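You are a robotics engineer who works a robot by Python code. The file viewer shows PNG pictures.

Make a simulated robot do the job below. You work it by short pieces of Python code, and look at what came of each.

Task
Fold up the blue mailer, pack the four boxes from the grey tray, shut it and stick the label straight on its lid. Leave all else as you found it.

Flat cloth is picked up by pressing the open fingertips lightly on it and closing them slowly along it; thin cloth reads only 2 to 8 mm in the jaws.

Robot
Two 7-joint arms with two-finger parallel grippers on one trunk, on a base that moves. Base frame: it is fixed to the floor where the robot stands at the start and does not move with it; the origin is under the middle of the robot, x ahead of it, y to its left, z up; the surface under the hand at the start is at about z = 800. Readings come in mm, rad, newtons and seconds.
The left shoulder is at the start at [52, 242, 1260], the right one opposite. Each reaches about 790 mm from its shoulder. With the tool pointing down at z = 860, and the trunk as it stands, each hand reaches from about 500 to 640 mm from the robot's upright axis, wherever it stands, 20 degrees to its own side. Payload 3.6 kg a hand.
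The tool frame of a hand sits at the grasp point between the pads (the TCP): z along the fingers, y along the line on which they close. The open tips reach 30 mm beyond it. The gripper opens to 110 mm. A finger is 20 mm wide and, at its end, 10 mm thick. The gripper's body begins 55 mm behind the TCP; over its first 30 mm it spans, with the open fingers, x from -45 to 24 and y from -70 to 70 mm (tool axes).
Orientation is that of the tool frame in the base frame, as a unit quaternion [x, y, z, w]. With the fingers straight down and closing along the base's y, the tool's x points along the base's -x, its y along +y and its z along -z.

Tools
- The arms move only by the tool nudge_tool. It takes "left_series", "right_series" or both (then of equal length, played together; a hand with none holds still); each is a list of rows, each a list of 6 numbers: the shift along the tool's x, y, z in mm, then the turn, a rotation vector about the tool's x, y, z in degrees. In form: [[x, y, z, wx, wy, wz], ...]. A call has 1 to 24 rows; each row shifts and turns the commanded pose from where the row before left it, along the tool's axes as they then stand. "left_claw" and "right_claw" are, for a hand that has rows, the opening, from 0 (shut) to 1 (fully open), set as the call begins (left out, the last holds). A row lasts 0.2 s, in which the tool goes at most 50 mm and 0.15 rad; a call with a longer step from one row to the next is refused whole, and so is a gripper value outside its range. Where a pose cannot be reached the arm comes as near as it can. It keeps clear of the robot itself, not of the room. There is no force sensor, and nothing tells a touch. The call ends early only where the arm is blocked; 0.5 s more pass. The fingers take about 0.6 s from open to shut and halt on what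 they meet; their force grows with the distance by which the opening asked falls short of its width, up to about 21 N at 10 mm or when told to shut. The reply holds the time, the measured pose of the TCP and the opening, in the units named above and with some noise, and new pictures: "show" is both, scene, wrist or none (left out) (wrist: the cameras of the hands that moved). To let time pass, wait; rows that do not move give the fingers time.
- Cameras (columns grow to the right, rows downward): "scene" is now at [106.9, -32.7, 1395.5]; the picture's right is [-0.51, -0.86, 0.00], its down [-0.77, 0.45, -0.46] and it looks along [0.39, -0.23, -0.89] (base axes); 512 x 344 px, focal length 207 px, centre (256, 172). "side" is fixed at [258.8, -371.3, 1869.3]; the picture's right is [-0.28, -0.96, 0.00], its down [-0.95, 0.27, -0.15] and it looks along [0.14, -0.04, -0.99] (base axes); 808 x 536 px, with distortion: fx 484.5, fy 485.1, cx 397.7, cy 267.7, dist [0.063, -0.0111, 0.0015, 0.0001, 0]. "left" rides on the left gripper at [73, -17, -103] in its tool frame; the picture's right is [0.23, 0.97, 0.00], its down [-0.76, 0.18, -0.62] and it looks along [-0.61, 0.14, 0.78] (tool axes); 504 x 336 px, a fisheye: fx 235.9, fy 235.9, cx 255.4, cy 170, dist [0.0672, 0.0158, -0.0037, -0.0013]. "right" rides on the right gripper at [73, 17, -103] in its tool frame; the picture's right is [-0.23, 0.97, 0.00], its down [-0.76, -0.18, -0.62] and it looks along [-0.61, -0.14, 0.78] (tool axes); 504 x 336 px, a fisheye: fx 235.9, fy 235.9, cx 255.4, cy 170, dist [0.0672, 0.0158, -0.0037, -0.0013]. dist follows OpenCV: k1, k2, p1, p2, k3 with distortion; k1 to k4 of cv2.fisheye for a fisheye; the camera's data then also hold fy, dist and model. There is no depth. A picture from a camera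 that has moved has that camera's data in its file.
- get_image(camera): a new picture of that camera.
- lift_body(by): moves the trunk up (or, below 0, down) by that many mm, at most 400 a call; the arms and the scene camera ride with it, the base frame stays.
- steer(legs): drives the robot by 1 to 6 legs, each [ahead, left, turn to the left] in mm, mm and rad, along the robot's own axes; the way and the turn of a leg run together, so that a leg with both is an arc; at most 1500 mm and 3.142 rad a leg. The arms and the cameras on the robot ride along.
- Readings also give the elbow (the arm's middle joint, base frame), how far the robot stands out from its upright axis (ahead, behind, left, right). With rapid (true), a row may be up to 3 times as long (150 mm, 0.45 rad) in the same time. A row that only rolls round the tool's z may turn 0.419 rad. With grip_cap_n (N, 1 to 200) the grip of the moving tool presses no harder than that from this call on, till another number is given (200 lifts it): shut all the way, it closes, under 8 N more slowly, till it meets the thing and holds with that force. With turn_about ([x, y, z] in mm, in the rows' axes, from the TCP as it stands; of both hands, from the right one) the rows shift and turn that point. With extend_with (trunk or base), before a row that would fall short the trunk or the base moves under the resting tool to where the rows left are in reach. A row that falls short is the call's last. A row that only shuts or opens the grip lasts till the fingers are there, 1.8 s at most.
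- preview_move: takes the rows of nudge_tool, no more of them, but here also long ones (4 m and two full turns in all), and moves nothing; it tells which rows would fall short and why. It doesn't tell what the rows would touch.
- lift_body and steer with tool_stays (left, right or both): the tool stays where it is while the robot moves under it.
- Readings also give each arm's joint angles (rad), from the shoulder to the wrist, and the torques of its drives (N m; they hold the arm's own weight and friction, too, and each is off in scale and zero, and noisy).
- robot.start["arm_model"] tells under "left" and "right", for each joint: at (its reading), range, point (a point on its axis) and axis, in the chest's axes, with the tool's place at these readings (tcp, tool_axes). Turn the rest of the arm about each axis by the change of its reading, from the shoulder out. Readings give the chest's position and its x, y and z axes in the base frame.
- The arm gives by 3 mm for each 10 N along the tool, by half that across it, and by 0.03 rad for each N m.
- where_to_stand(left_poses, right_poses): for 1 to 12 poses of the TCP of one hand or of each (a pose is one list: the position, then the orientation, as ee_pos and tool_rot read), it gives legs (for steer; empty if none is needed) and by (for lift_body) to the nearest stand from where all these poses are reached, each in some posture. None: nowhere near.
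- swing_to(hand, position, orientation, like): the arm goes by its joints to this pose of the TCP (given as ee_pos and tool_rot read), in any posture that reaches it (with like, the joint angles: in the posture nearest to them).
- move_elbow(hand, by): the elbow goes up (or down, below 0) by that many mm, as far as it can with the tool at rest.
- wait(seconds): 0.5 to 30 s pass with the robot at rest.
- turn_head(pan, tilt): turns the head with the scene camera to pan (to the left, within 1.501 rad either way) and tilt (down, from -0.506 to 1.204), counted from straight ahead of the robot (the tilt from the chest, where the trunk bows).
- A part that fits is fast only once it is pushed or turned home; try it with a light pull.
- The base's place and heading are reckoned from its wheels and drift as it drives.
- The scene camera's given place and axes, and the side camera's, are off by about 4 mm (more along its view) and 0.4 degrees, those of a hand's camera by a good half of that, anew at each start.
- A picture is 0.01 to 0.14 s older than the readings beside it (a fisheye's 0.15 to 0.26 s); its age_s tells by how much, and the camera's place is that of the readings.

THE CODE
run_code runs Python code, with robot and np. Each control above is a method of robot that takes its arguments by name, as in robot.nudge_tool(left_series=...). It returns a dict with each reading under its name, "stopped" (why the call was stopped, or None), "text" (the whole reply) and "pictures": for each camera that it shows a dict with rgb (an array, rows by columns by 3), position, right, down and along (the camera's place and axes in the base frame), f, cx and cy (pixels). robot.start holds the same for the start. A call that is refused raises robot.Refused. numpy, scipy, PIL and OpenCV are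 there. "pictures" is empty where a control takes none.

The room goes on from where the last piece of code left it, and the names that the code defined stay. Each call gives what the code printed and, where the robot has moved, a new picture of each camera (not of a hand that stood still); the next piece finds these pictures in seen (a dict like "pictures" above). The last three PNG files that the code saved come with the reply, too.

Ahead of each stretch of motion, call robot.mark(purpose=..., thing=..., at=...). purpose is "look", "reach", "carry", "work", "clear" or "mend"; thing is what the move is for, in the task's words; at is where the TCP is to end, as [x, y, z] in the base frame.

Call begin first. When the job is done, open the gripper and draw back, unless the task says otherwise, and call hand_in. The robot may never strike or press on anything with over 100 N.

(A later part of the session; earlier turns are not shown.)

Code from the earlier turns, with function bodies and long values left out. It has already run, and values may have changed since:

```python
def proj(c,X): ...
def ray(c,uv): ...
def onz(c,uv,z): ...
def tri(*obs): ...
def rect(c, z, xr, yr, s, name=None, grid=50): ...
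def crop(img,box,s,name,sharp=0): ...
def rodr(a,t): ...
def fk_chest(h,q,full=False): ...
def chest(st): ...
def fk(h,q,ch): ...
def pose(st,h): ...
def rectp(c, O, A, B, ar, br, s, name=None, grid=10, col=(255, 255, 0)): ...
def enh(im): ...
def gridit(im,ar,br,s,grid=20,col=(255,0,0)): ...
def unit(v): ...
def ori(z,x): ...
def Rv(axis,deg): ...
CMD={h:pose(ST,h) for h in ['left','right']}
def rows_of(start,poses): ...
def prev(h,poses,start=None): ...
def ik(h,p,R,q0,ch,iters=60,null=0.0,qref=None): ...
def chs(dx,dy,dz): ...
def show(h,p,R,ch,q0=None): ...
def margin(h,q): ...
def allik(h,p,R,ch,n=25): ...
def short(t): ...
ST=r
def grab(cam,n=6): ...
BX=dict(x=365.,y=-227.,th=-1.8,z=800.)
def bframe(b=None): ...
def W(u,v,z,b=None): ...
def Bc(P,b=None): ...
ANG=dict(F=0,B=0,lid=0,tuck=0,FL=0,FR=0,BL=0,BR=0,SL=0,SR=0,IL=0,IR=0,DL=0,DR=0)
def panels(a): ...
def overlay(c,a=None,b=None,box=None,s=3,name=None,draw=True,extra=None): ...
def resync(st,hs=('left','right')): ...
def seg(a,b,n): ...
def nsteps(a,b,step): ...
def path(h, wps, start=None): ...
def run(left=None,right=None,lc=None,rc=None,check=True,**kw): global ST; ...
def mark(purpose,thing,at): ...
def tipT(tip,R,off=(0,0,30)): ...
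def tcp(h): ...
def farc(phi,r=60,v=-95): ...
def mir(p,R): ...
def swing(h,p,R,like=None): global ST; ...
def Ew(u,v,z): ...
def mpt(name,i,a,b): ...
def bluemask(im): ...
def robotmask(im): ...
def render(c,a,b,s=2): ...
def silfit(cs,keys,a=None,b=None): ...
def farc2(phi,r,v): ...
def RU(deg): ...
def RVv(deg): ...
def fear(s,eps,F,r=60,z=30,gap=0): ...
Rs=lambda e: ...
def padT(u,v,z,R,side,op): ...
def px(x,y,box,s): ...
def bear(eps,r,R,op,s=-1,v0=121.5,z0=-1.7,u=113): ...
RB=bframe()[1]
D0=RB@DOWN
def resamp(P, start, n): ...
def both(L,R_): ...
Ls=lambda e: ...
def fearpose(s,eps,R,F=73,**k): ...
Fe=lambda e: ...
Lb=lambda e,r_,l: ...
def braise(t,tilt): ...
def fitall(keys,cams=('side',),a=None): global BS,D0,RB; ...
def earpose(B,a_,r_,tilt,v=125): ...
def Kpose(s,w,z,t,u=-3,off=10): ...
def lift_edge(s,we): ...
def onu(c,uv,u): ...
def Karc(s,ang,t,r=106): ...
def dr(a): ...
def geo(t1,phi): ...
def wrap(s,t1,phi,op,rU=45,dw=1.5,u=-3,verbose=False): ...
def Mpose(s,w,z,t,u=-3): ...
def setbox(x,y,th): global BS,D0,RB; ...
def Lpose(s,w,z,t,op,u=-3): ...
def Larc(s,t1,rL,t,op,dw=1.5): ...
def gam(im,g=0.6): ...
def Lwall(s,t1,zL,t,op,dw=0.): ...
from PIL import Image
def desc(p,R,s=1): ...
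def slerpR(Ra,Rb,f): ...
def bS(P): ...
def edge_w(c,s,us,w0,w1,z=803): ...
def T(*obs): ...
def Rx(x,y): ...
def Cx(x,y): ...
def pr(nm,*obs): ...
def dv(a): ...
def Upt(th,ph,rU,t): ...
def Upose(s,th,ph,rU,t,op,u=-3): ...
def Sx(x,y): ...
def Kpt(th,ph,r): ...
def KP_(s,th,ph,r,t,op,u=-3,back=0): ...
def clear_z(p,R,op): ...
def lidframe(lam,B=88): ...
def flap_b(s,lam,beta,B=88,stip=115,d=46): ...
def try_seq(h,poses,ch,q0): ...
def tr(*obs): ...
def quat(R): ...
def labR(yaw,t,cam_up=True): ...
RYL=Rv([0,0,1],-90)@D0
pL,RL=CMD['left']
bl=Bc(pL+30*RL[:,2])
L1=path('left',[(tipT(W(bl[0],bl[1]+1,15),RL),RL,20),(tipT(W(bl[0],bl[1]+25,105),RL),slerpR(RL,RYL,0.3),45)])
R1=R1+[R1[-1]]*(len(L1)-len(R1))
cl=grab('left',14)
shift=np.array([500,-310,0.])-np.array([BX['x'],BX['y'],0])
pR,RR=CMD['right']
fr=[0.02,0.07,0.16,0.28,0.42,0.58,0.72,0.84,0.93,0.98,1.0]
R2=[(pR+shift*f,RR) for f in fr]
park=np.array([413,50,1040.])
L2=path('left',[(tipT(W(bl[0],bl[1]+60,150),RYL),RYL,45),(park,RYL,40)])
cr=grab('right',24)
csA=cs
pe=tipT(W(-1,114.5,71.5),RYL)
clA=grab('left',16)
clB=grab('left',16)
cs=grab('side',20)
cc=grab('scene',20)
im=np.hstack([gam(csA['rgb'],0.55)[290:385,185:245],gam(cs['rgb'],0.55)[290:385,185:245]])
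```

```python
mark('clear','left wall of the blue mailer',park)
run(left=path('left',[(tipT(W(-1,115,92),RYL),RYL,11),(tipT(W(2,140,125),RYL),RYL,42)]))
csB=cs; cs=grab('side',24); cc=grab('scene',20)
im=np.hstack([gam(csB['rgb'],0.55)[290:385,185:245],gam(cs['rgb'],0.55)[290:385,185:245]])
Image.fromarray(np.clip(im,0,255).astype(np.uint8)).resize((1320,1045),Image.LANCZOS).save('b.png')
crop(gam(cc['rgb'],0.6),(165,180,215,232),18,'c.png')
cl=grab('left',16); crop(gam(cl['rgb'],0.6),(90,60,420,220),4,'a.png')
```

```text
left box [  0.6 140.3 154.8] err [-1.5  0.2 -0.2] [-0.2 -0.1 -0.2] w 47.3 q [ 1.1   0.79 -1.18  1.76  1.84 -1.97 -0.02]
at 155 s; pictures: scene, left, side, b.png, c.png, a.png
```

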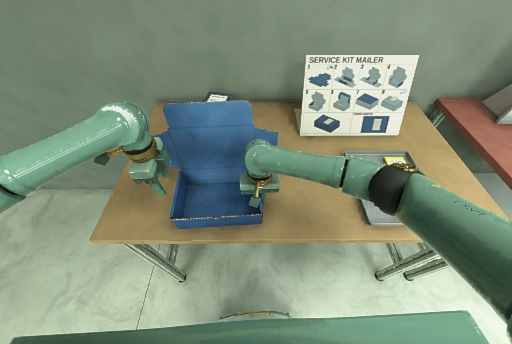

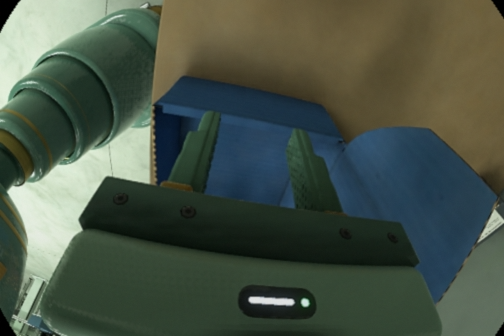

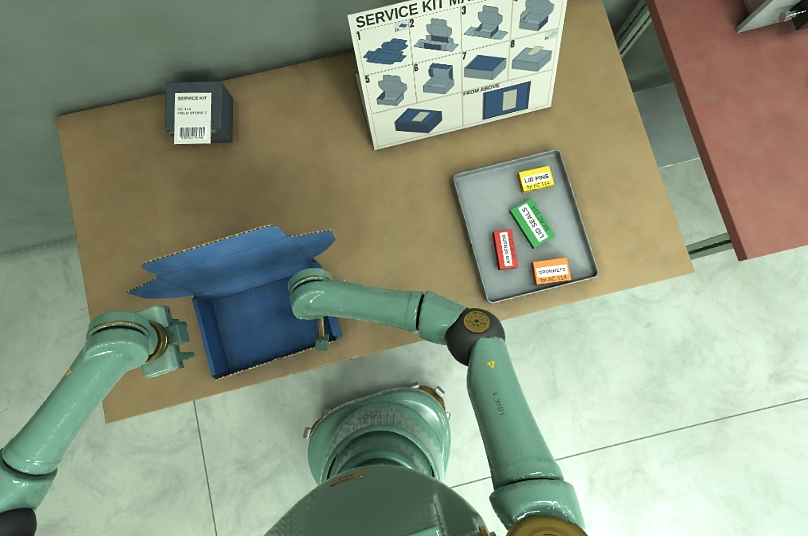

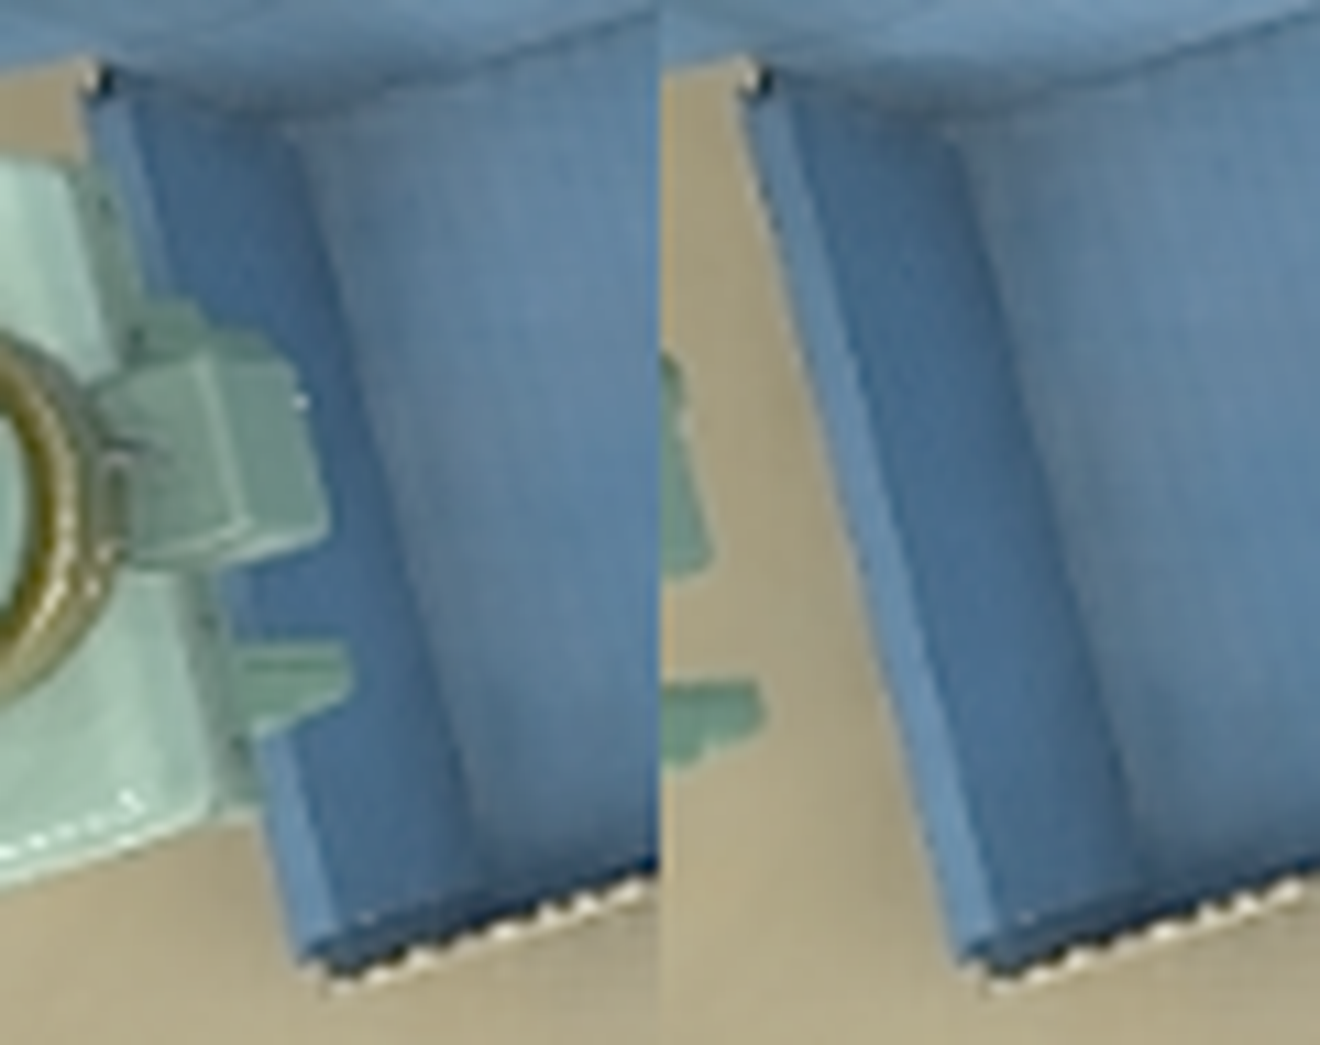

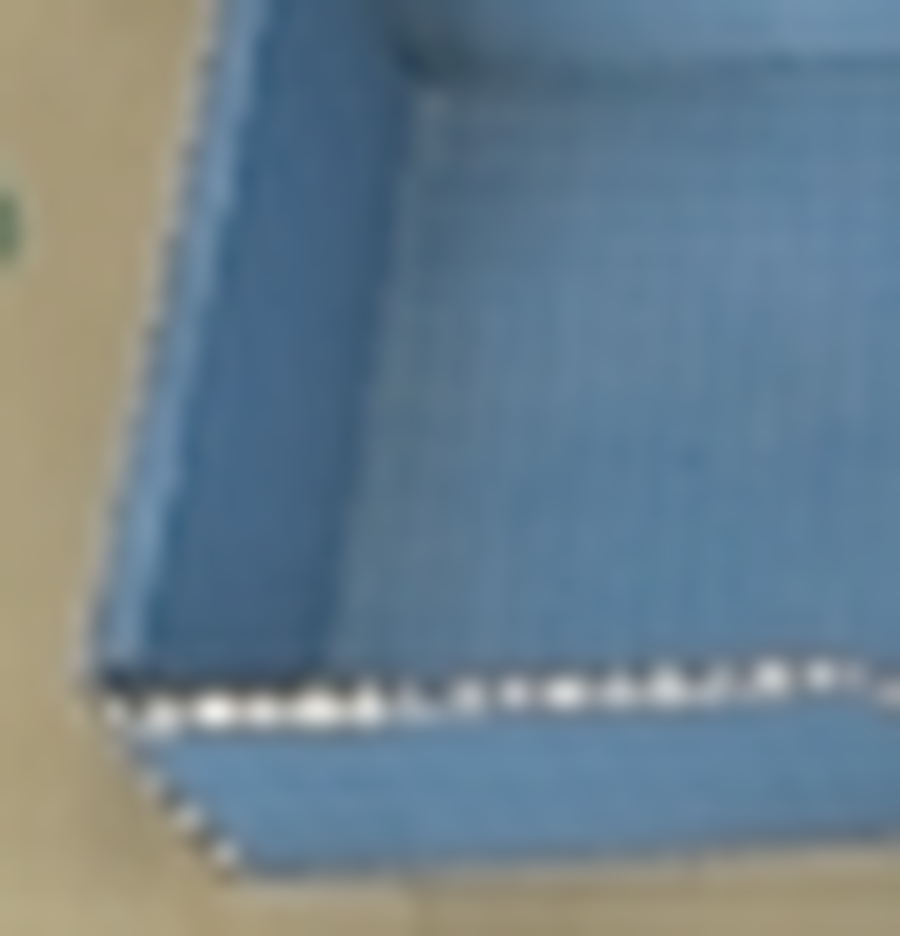

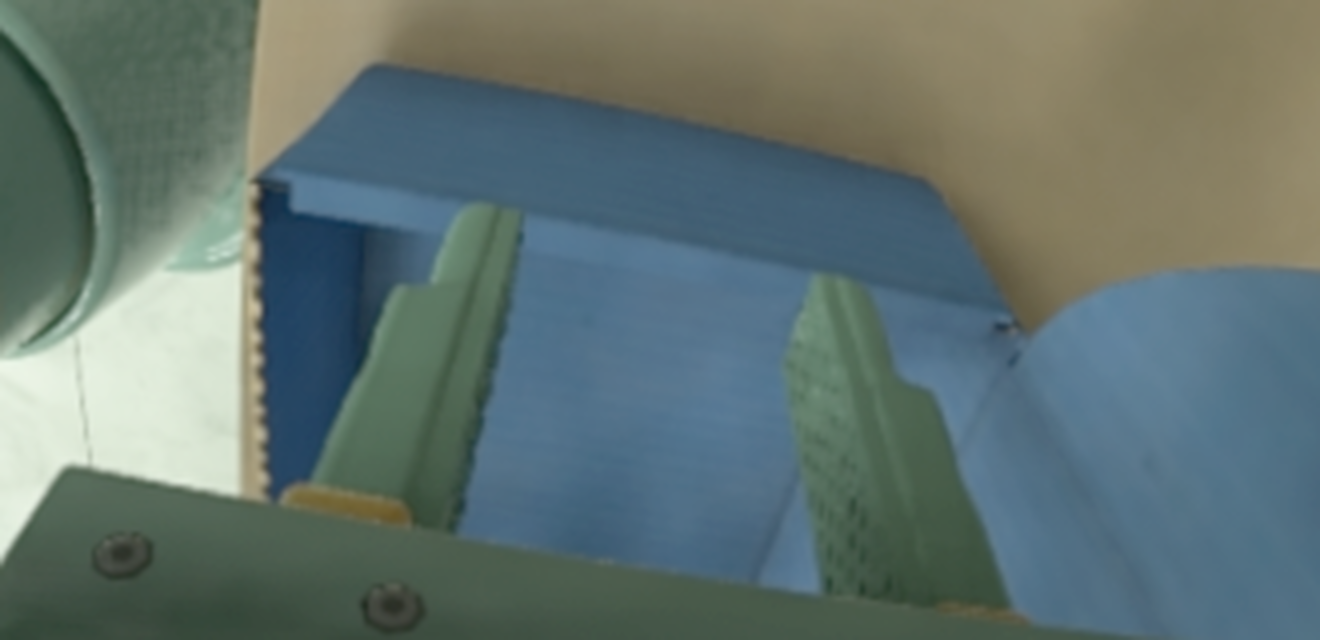

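```python
L2=path('left',[(park,RYL,10)])
mark('carry','blue mailer (slide toward the tray)',R2[-1][0])
run(**both(L2,R2))
setbox(500,-310,1.2); p=W(0,-1.5,0); setbox(p[0],p[1],1.2)
a=dict(ANG); a.update(SR=90,IR=180,F=86,B=86,lid=0,FR=90,BR=90); ANG.update(a)
cs=grab('side',16); cr=grab('right',12)
overlay(cs,box=(170,130,420,330),s=5,name='c.png')
overlay(cr,box=(100,0,504,250),s=3.5,name='b.png')
```

```text
left box [ 36.6 174.2 237.4] err [-0.7  1.2 -1.6] [-0.2 -0.  -0.2] w 47.3 q [ 1.31  0.82 -1.18  1.66  2.09 -2.13 -0.04]
right box [ 113.2 -317.    35.2] err [-0.4 -2.5 -0.4] [-0.1 -0.1  0.1] w 8.9 q [ 1.15  0.29 -1.29  0.72  1.61 -1.53  0.85]
at 157 s; pictures: scene, right, left, side, c.png, b.png
```

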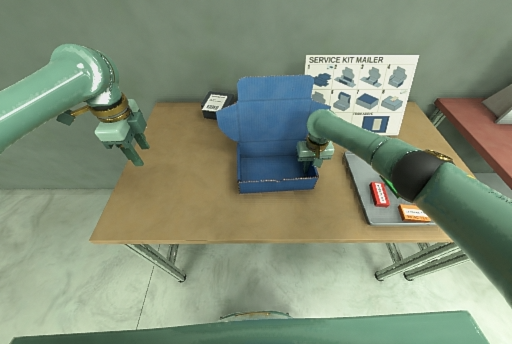

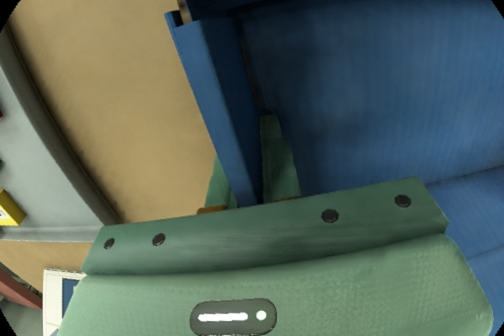

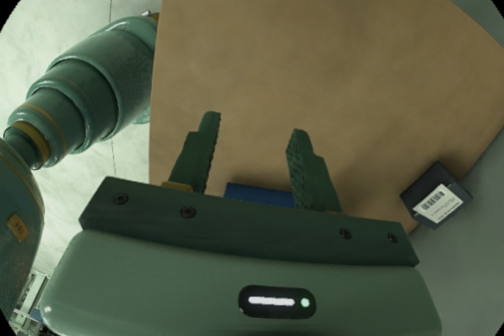

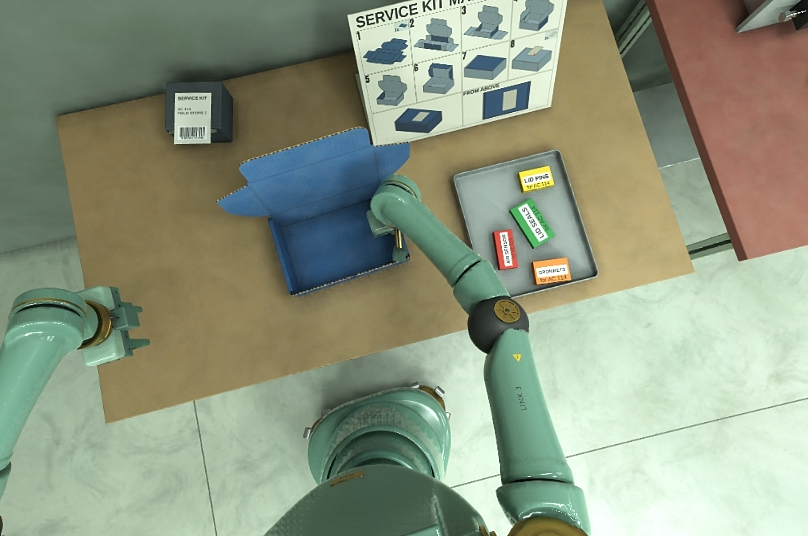

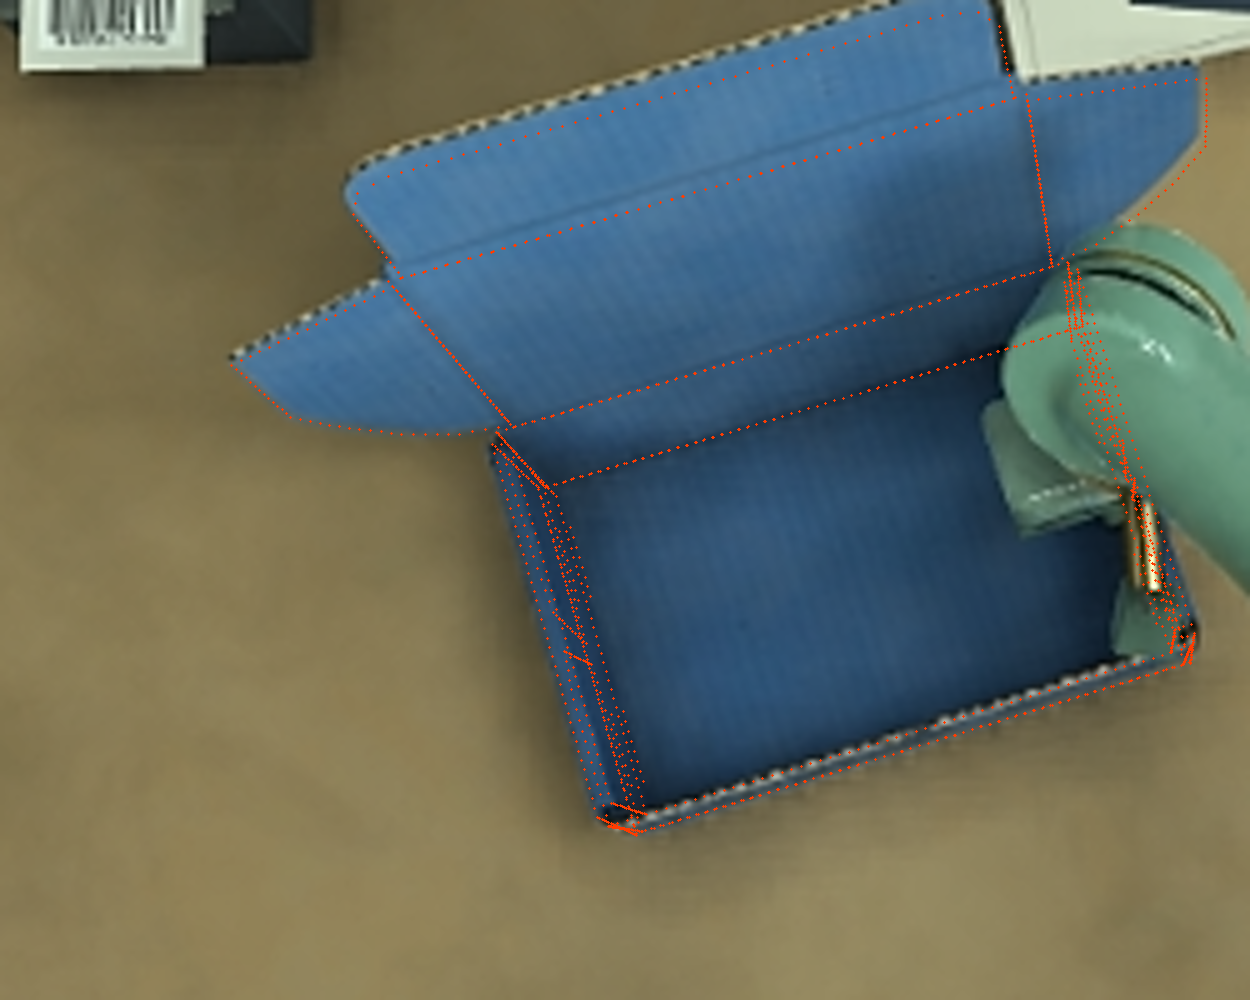

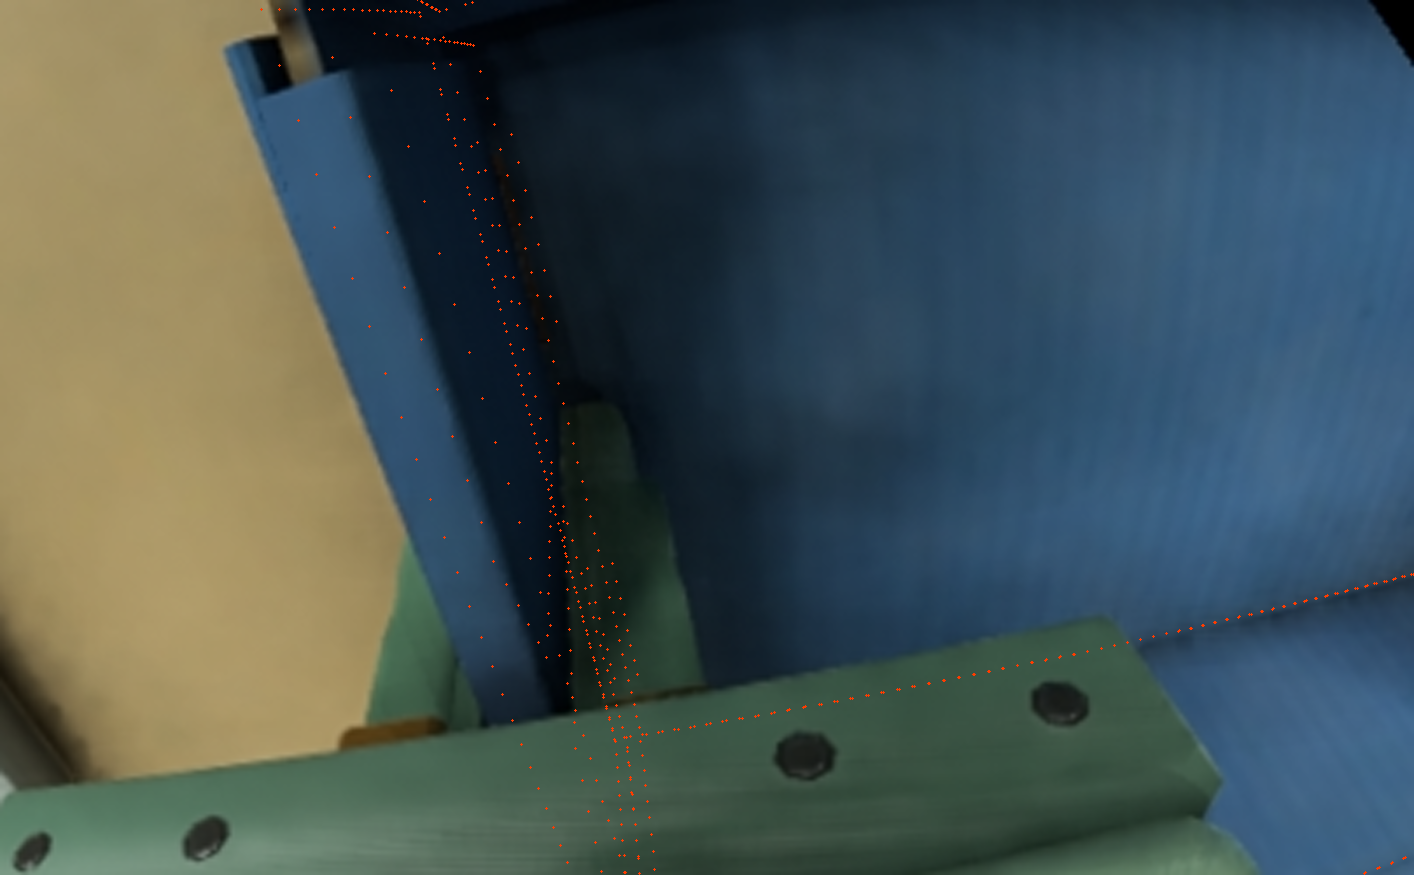

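```python
wc=-Bc(ST['right_ee_pos'])[1]; print('wall centre',wc, 'cmd',Bc(CMD['right'][0]))
mark('work','right inner wall of the blue mailer (press its top down)',Mpose(-1,wc-20,72,0)[0])
w0=-Bc(CMD['right'][0])[1]
run(right=[CMD['right']]+path('right',[(*Mpose(-1,w0+0.5,30,0),25),(*Mpose(-1,w0-1,86,0),30),(*Mpose(-1,wc-12,90,0),12),(*Mpose(-1,wc-20.5,84,0),9)]),rc=26/110)
cr=grab('right',16)
crop(gam(cr['rgb'],0.5),(130,30,350,210),6,'b.png')
```

```text
wall centre 126.75510775391602 cmd [  -3.  -124.3   35.6]
right box [  -3.  -107.2  113. ] err [ 0.  -0.9 -1. ] [-0.1 -0.   0.1] w 26.0 q [ 1.26  0.38 -1.32  0.98  1.74 -1.74  1.1 ]
at 160 s; pictures: scene, right, side, b.png
```

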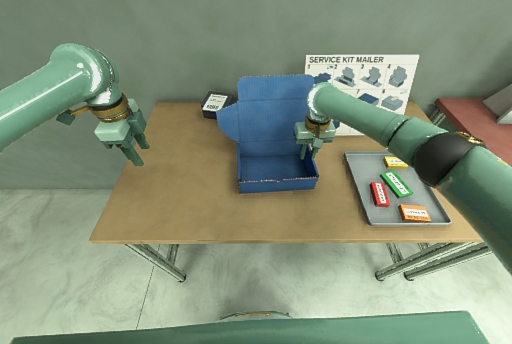

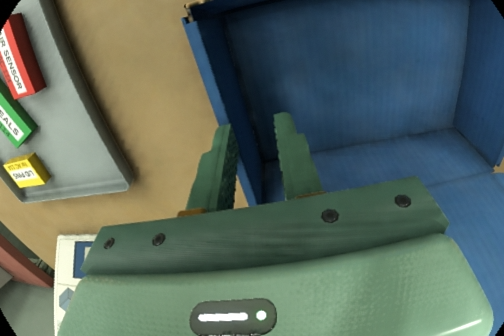

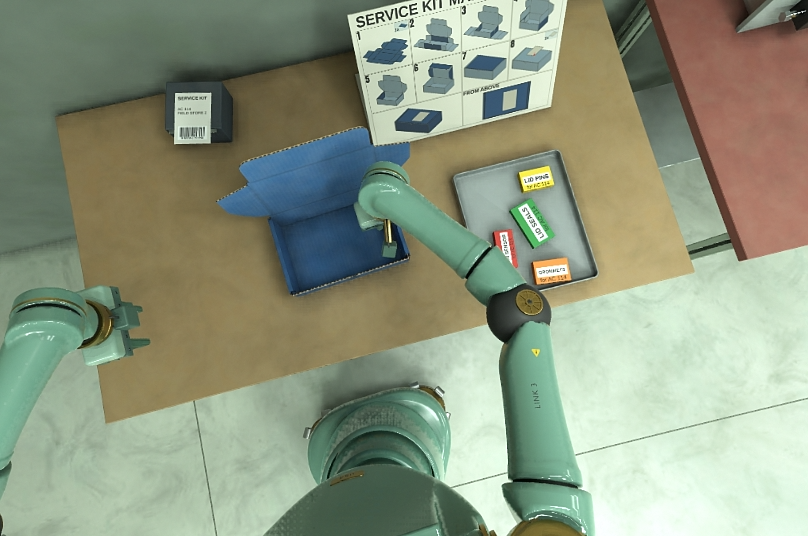

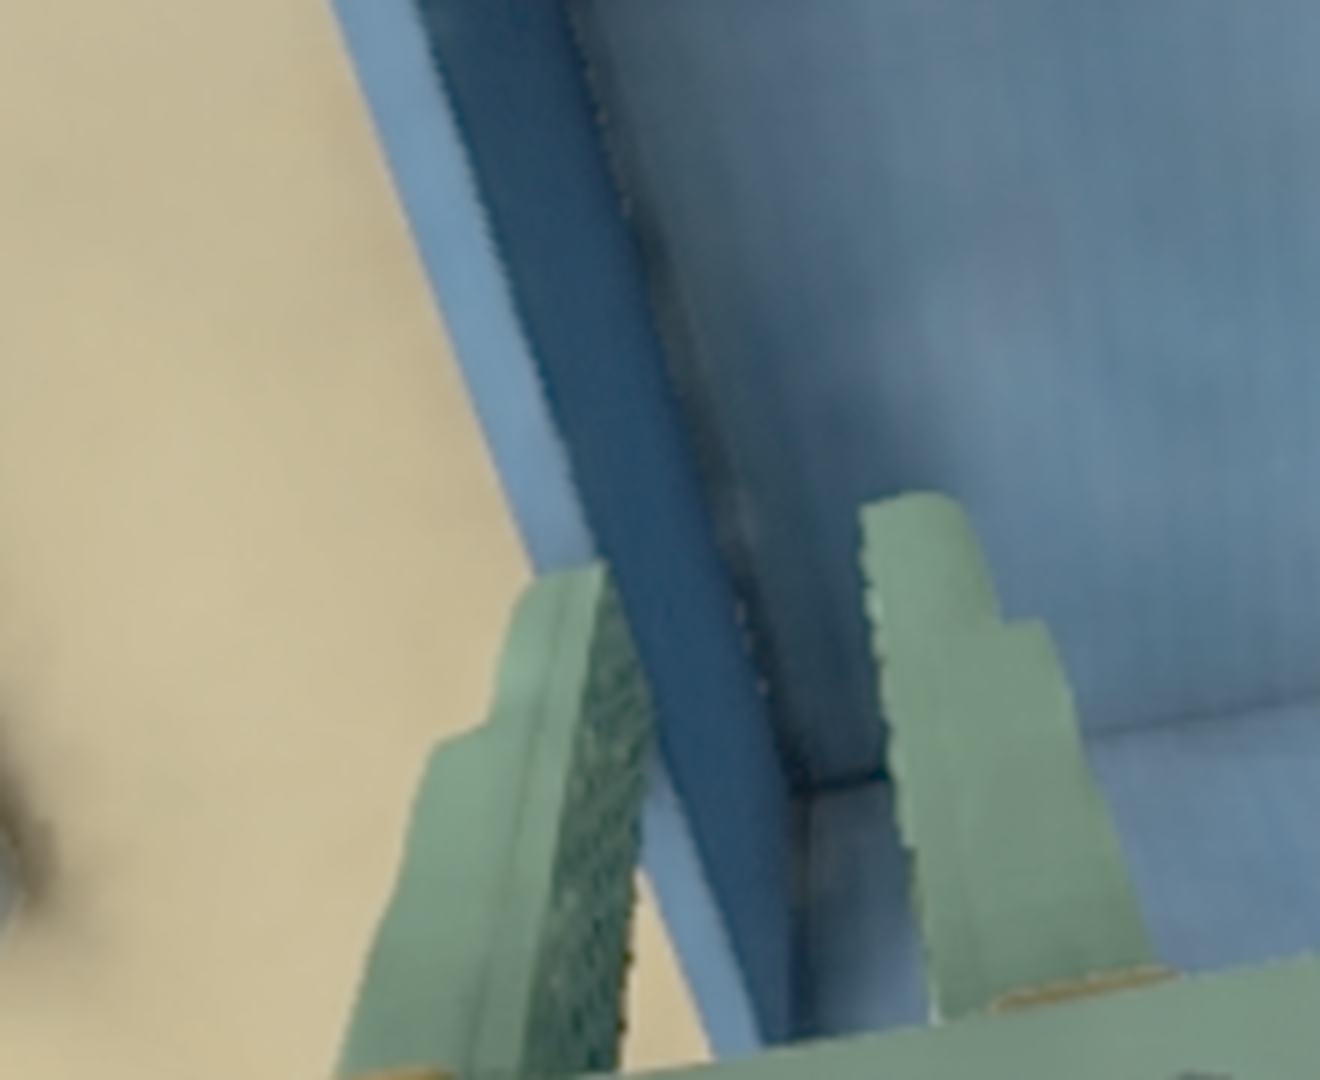

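```python
crA=cr
run(right=[Mpose(-1,wc-23,82,0),Mpose(-1,wc-23,78.5,0),Mpose(-1,wc-23,75,0),Mpose(-1,wc-23,71.5,0)])
crB=grab('right',16)
mark('clear','right wall of the blue mailer',Mpose(-1,wc-20,110,0)[0])
run(right=[Mpose(-1,wc-23,80,0),Mpose(-1,wc-23,92,0),Mpose(-1,wc-22,110,0)])
crC=grab('right',24)
im=np.hstack([gam(c['rgb'],0.45)[20:200,205:285] for c in (crA,crB,crC)])
Image.fromarray(np.clip(im,0,255).astype(np.uint8)).resize((1440,1080),Image.LANCZOS).save('b.png')
crop(gam(crC['rgb'],0.5),(400,0,504,190),6,'a.png')
```

```text
right box [  -2.1 -104.1  108.6] err [ 0.9 -0.3  7.1] [-0.7 -0.   0.1] w 26.3 q [ 1.26  0.35 -1.32  0.95  1.73 -1.74  1.08]
right box [  -4.7 -105.6  139.7] err [-1.7 -0.9 -0.3] [-0.2  0.1  0.2] w 25.9 q [ 1.3   0.4  -1.31  1.05  1.79 -1.82  1.16]
at 162 s; pictures: scene, right, side, b.png, a.png
```

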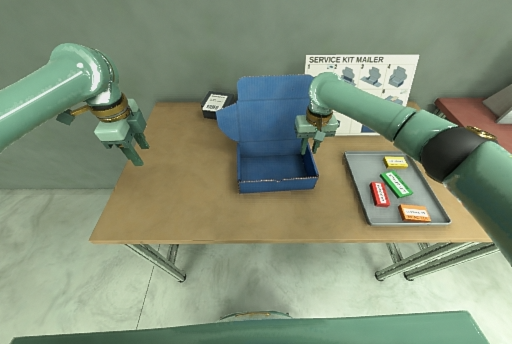

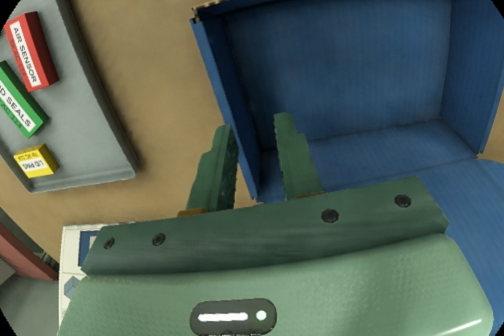

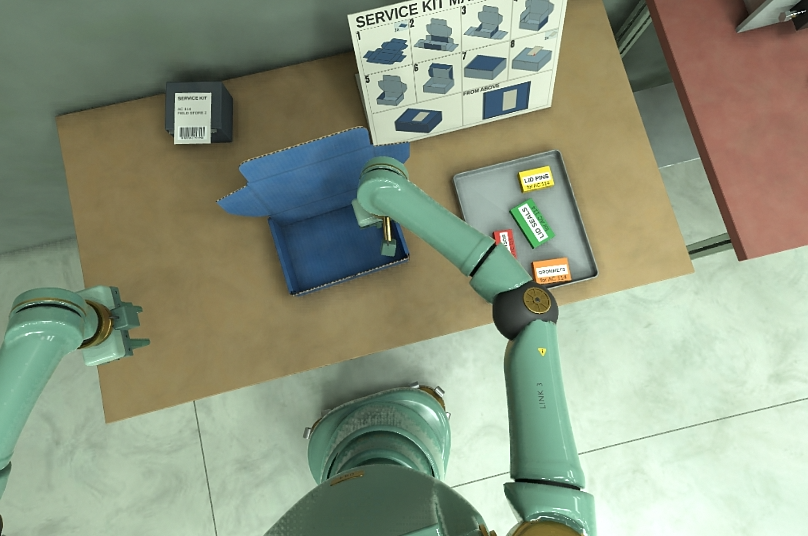

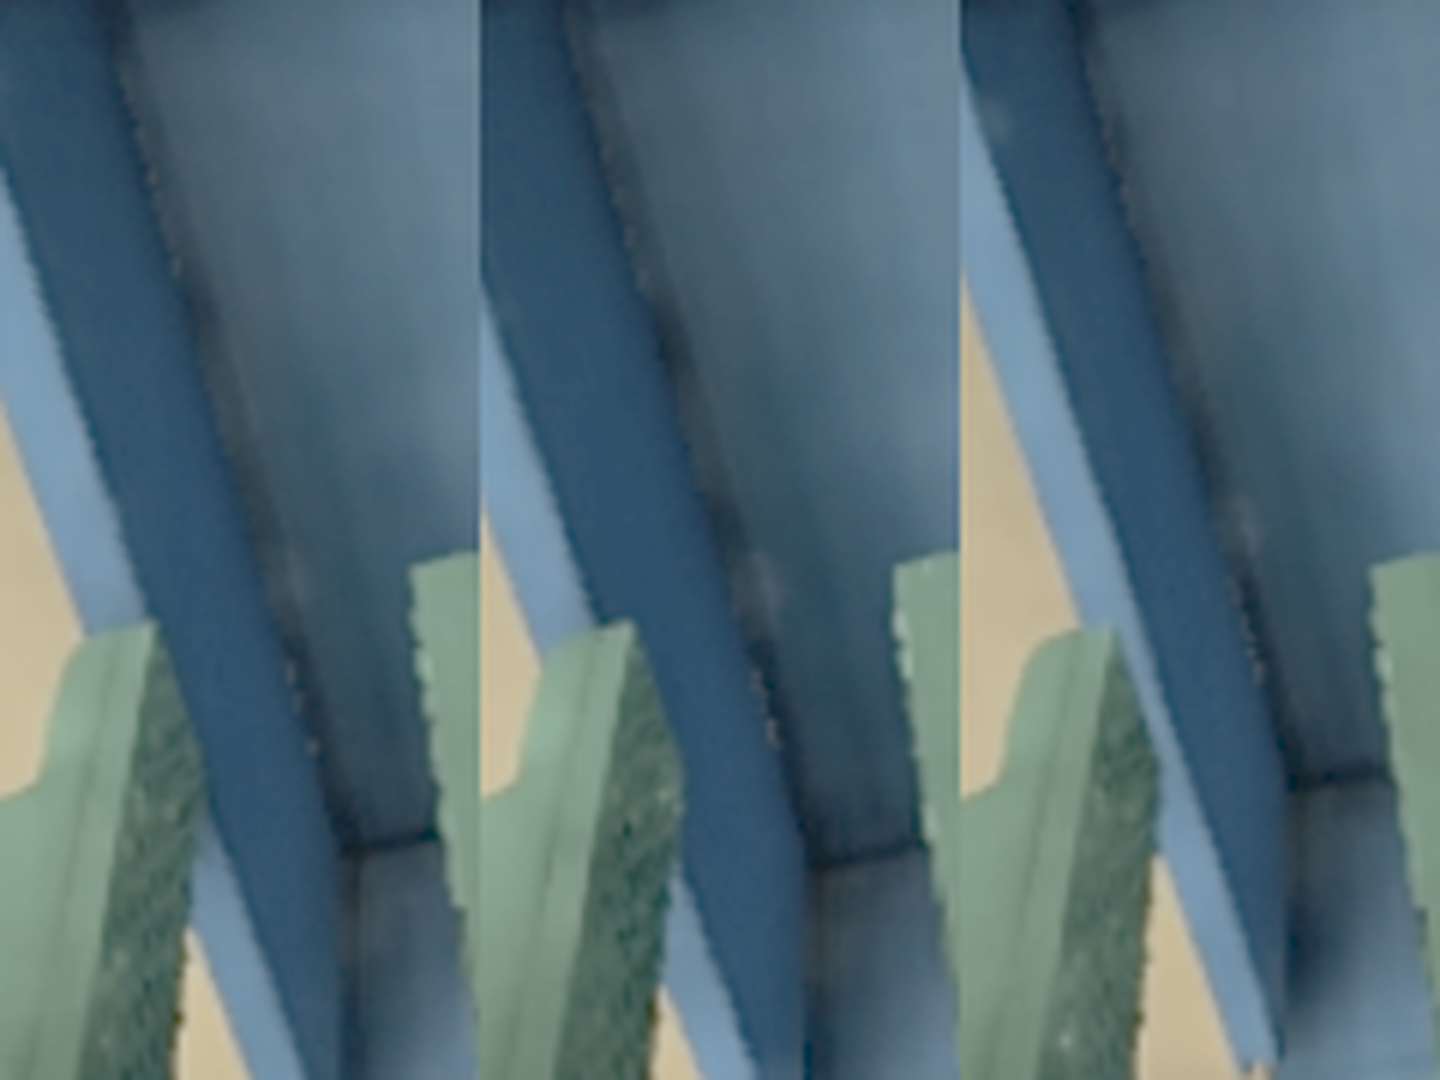

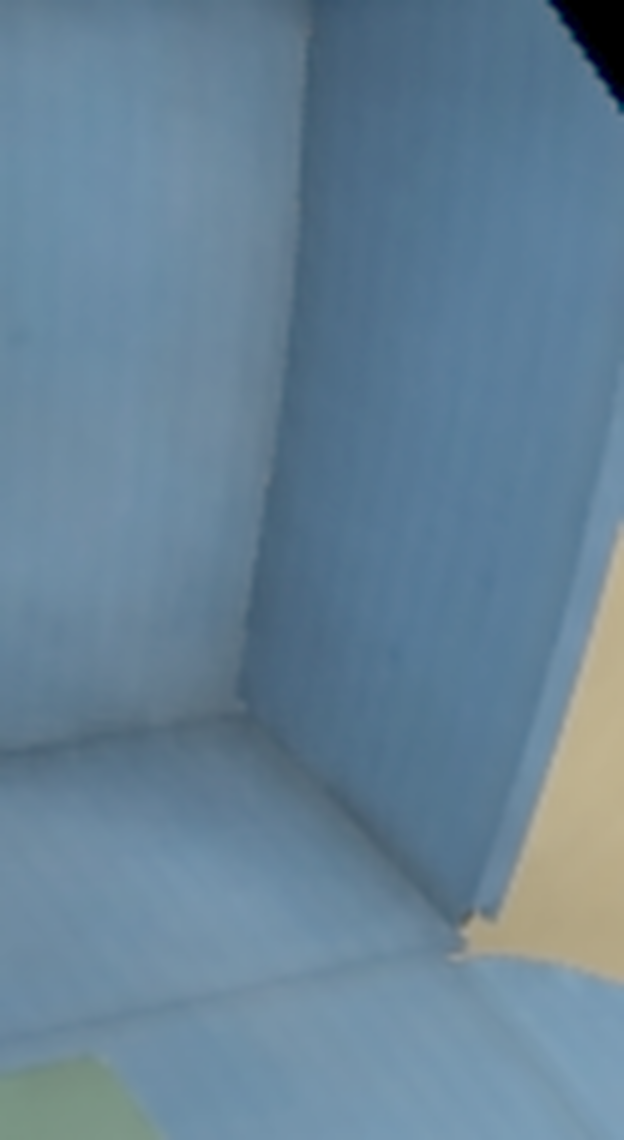

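```python
cc=grab('scene',30); cs=grab('side',30)
crop(gam(cc['rgb'],0.5),(285,140,325,190),20,'a.png')
crop(gam(cs['rgb'],0.5),(380,205,420,270),16,'b.png')
# rectified wall feet from the right wrist camera
for s,nm in ((-1,'c.png'),):
    rectp(dict(crC,rgb=gam(crC['rgb'],0.4)),W(0,s*122,1.5),RB[:,0],RB[:,1],(-85,85),(-15,15),8,name=nm,grid=0 or 1000)
print([np.round(np.ravel(proj(cc,W(u,-122,1.5)))) for u in (-60,-27,27,60,78)])
```

```text
[array([310., 183.]), array([308., 175.]), array([304., 164.]), array([303., 157.]), array([302., 154.])]
at 162 s; pictures: a.png, b.png, c.png
```

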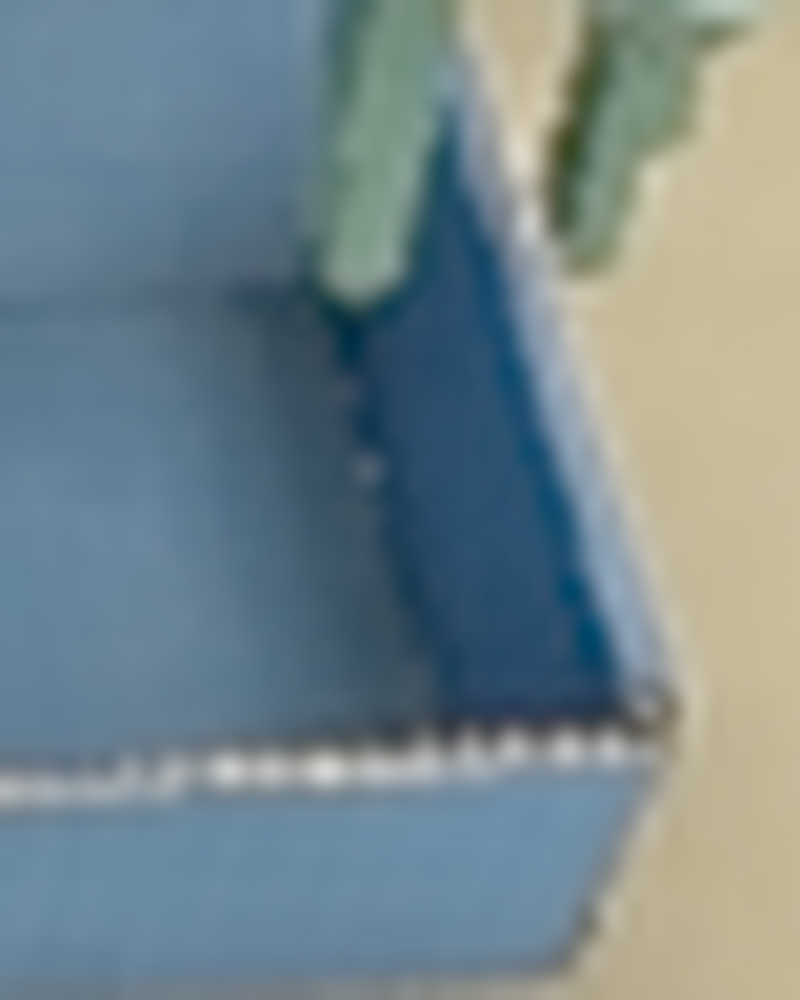

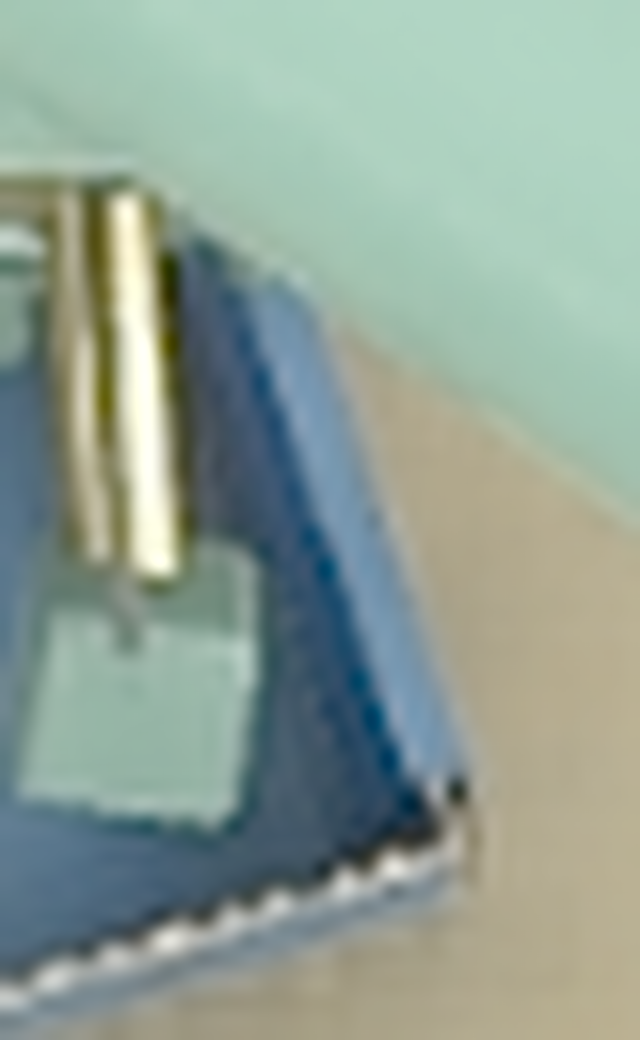

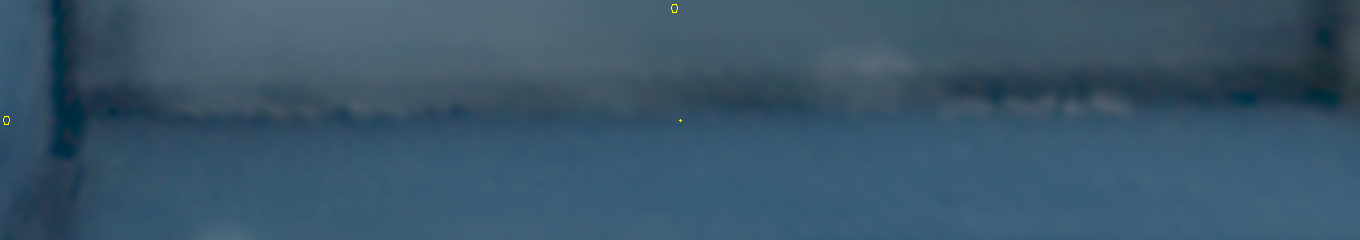

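```python
mark('work','right inner wall of the blue mailer (press its top down)',Mpose(-1,wc-23.5,67,0)[0])
run(right=[Mpose(-1,wc-23.5,z,0,u=2) for z in (92,81,76,71.5,67)])
crB=grab('right',24); ccB=grab('scene',16)
im=np.hstack([gam(c['rgb'],0.45)[20:200,205:285] for c in (crA,crB)])
Image.fromarray(np.clip(im,0,255).astype(np.uint8)).resize((960,1080),Image.LANCZOS).save('b.png')
rectp(dict(crB,rgb=gam(crB['rgb'],0.4)),W(0,-122,1.5),RB[:,0],RB[:,1],(-85,85),(-15,15),8,name='c.png',grid=1000)
crop(gam(ccB['rgb'],0.5),(285,140,325,190),20,'a.png')
```

```text
right box [   2.2 -103.3  109. ] err [ 0.2 -0.  12. ] [-0.8 -0.   0.2] w 26.3 q [ 1.26  0.34 -1.3   0.91  1.72 -1.74  1.06]
at 164 s; pictures: scene, right, side, b.png, c.png, a.png
```

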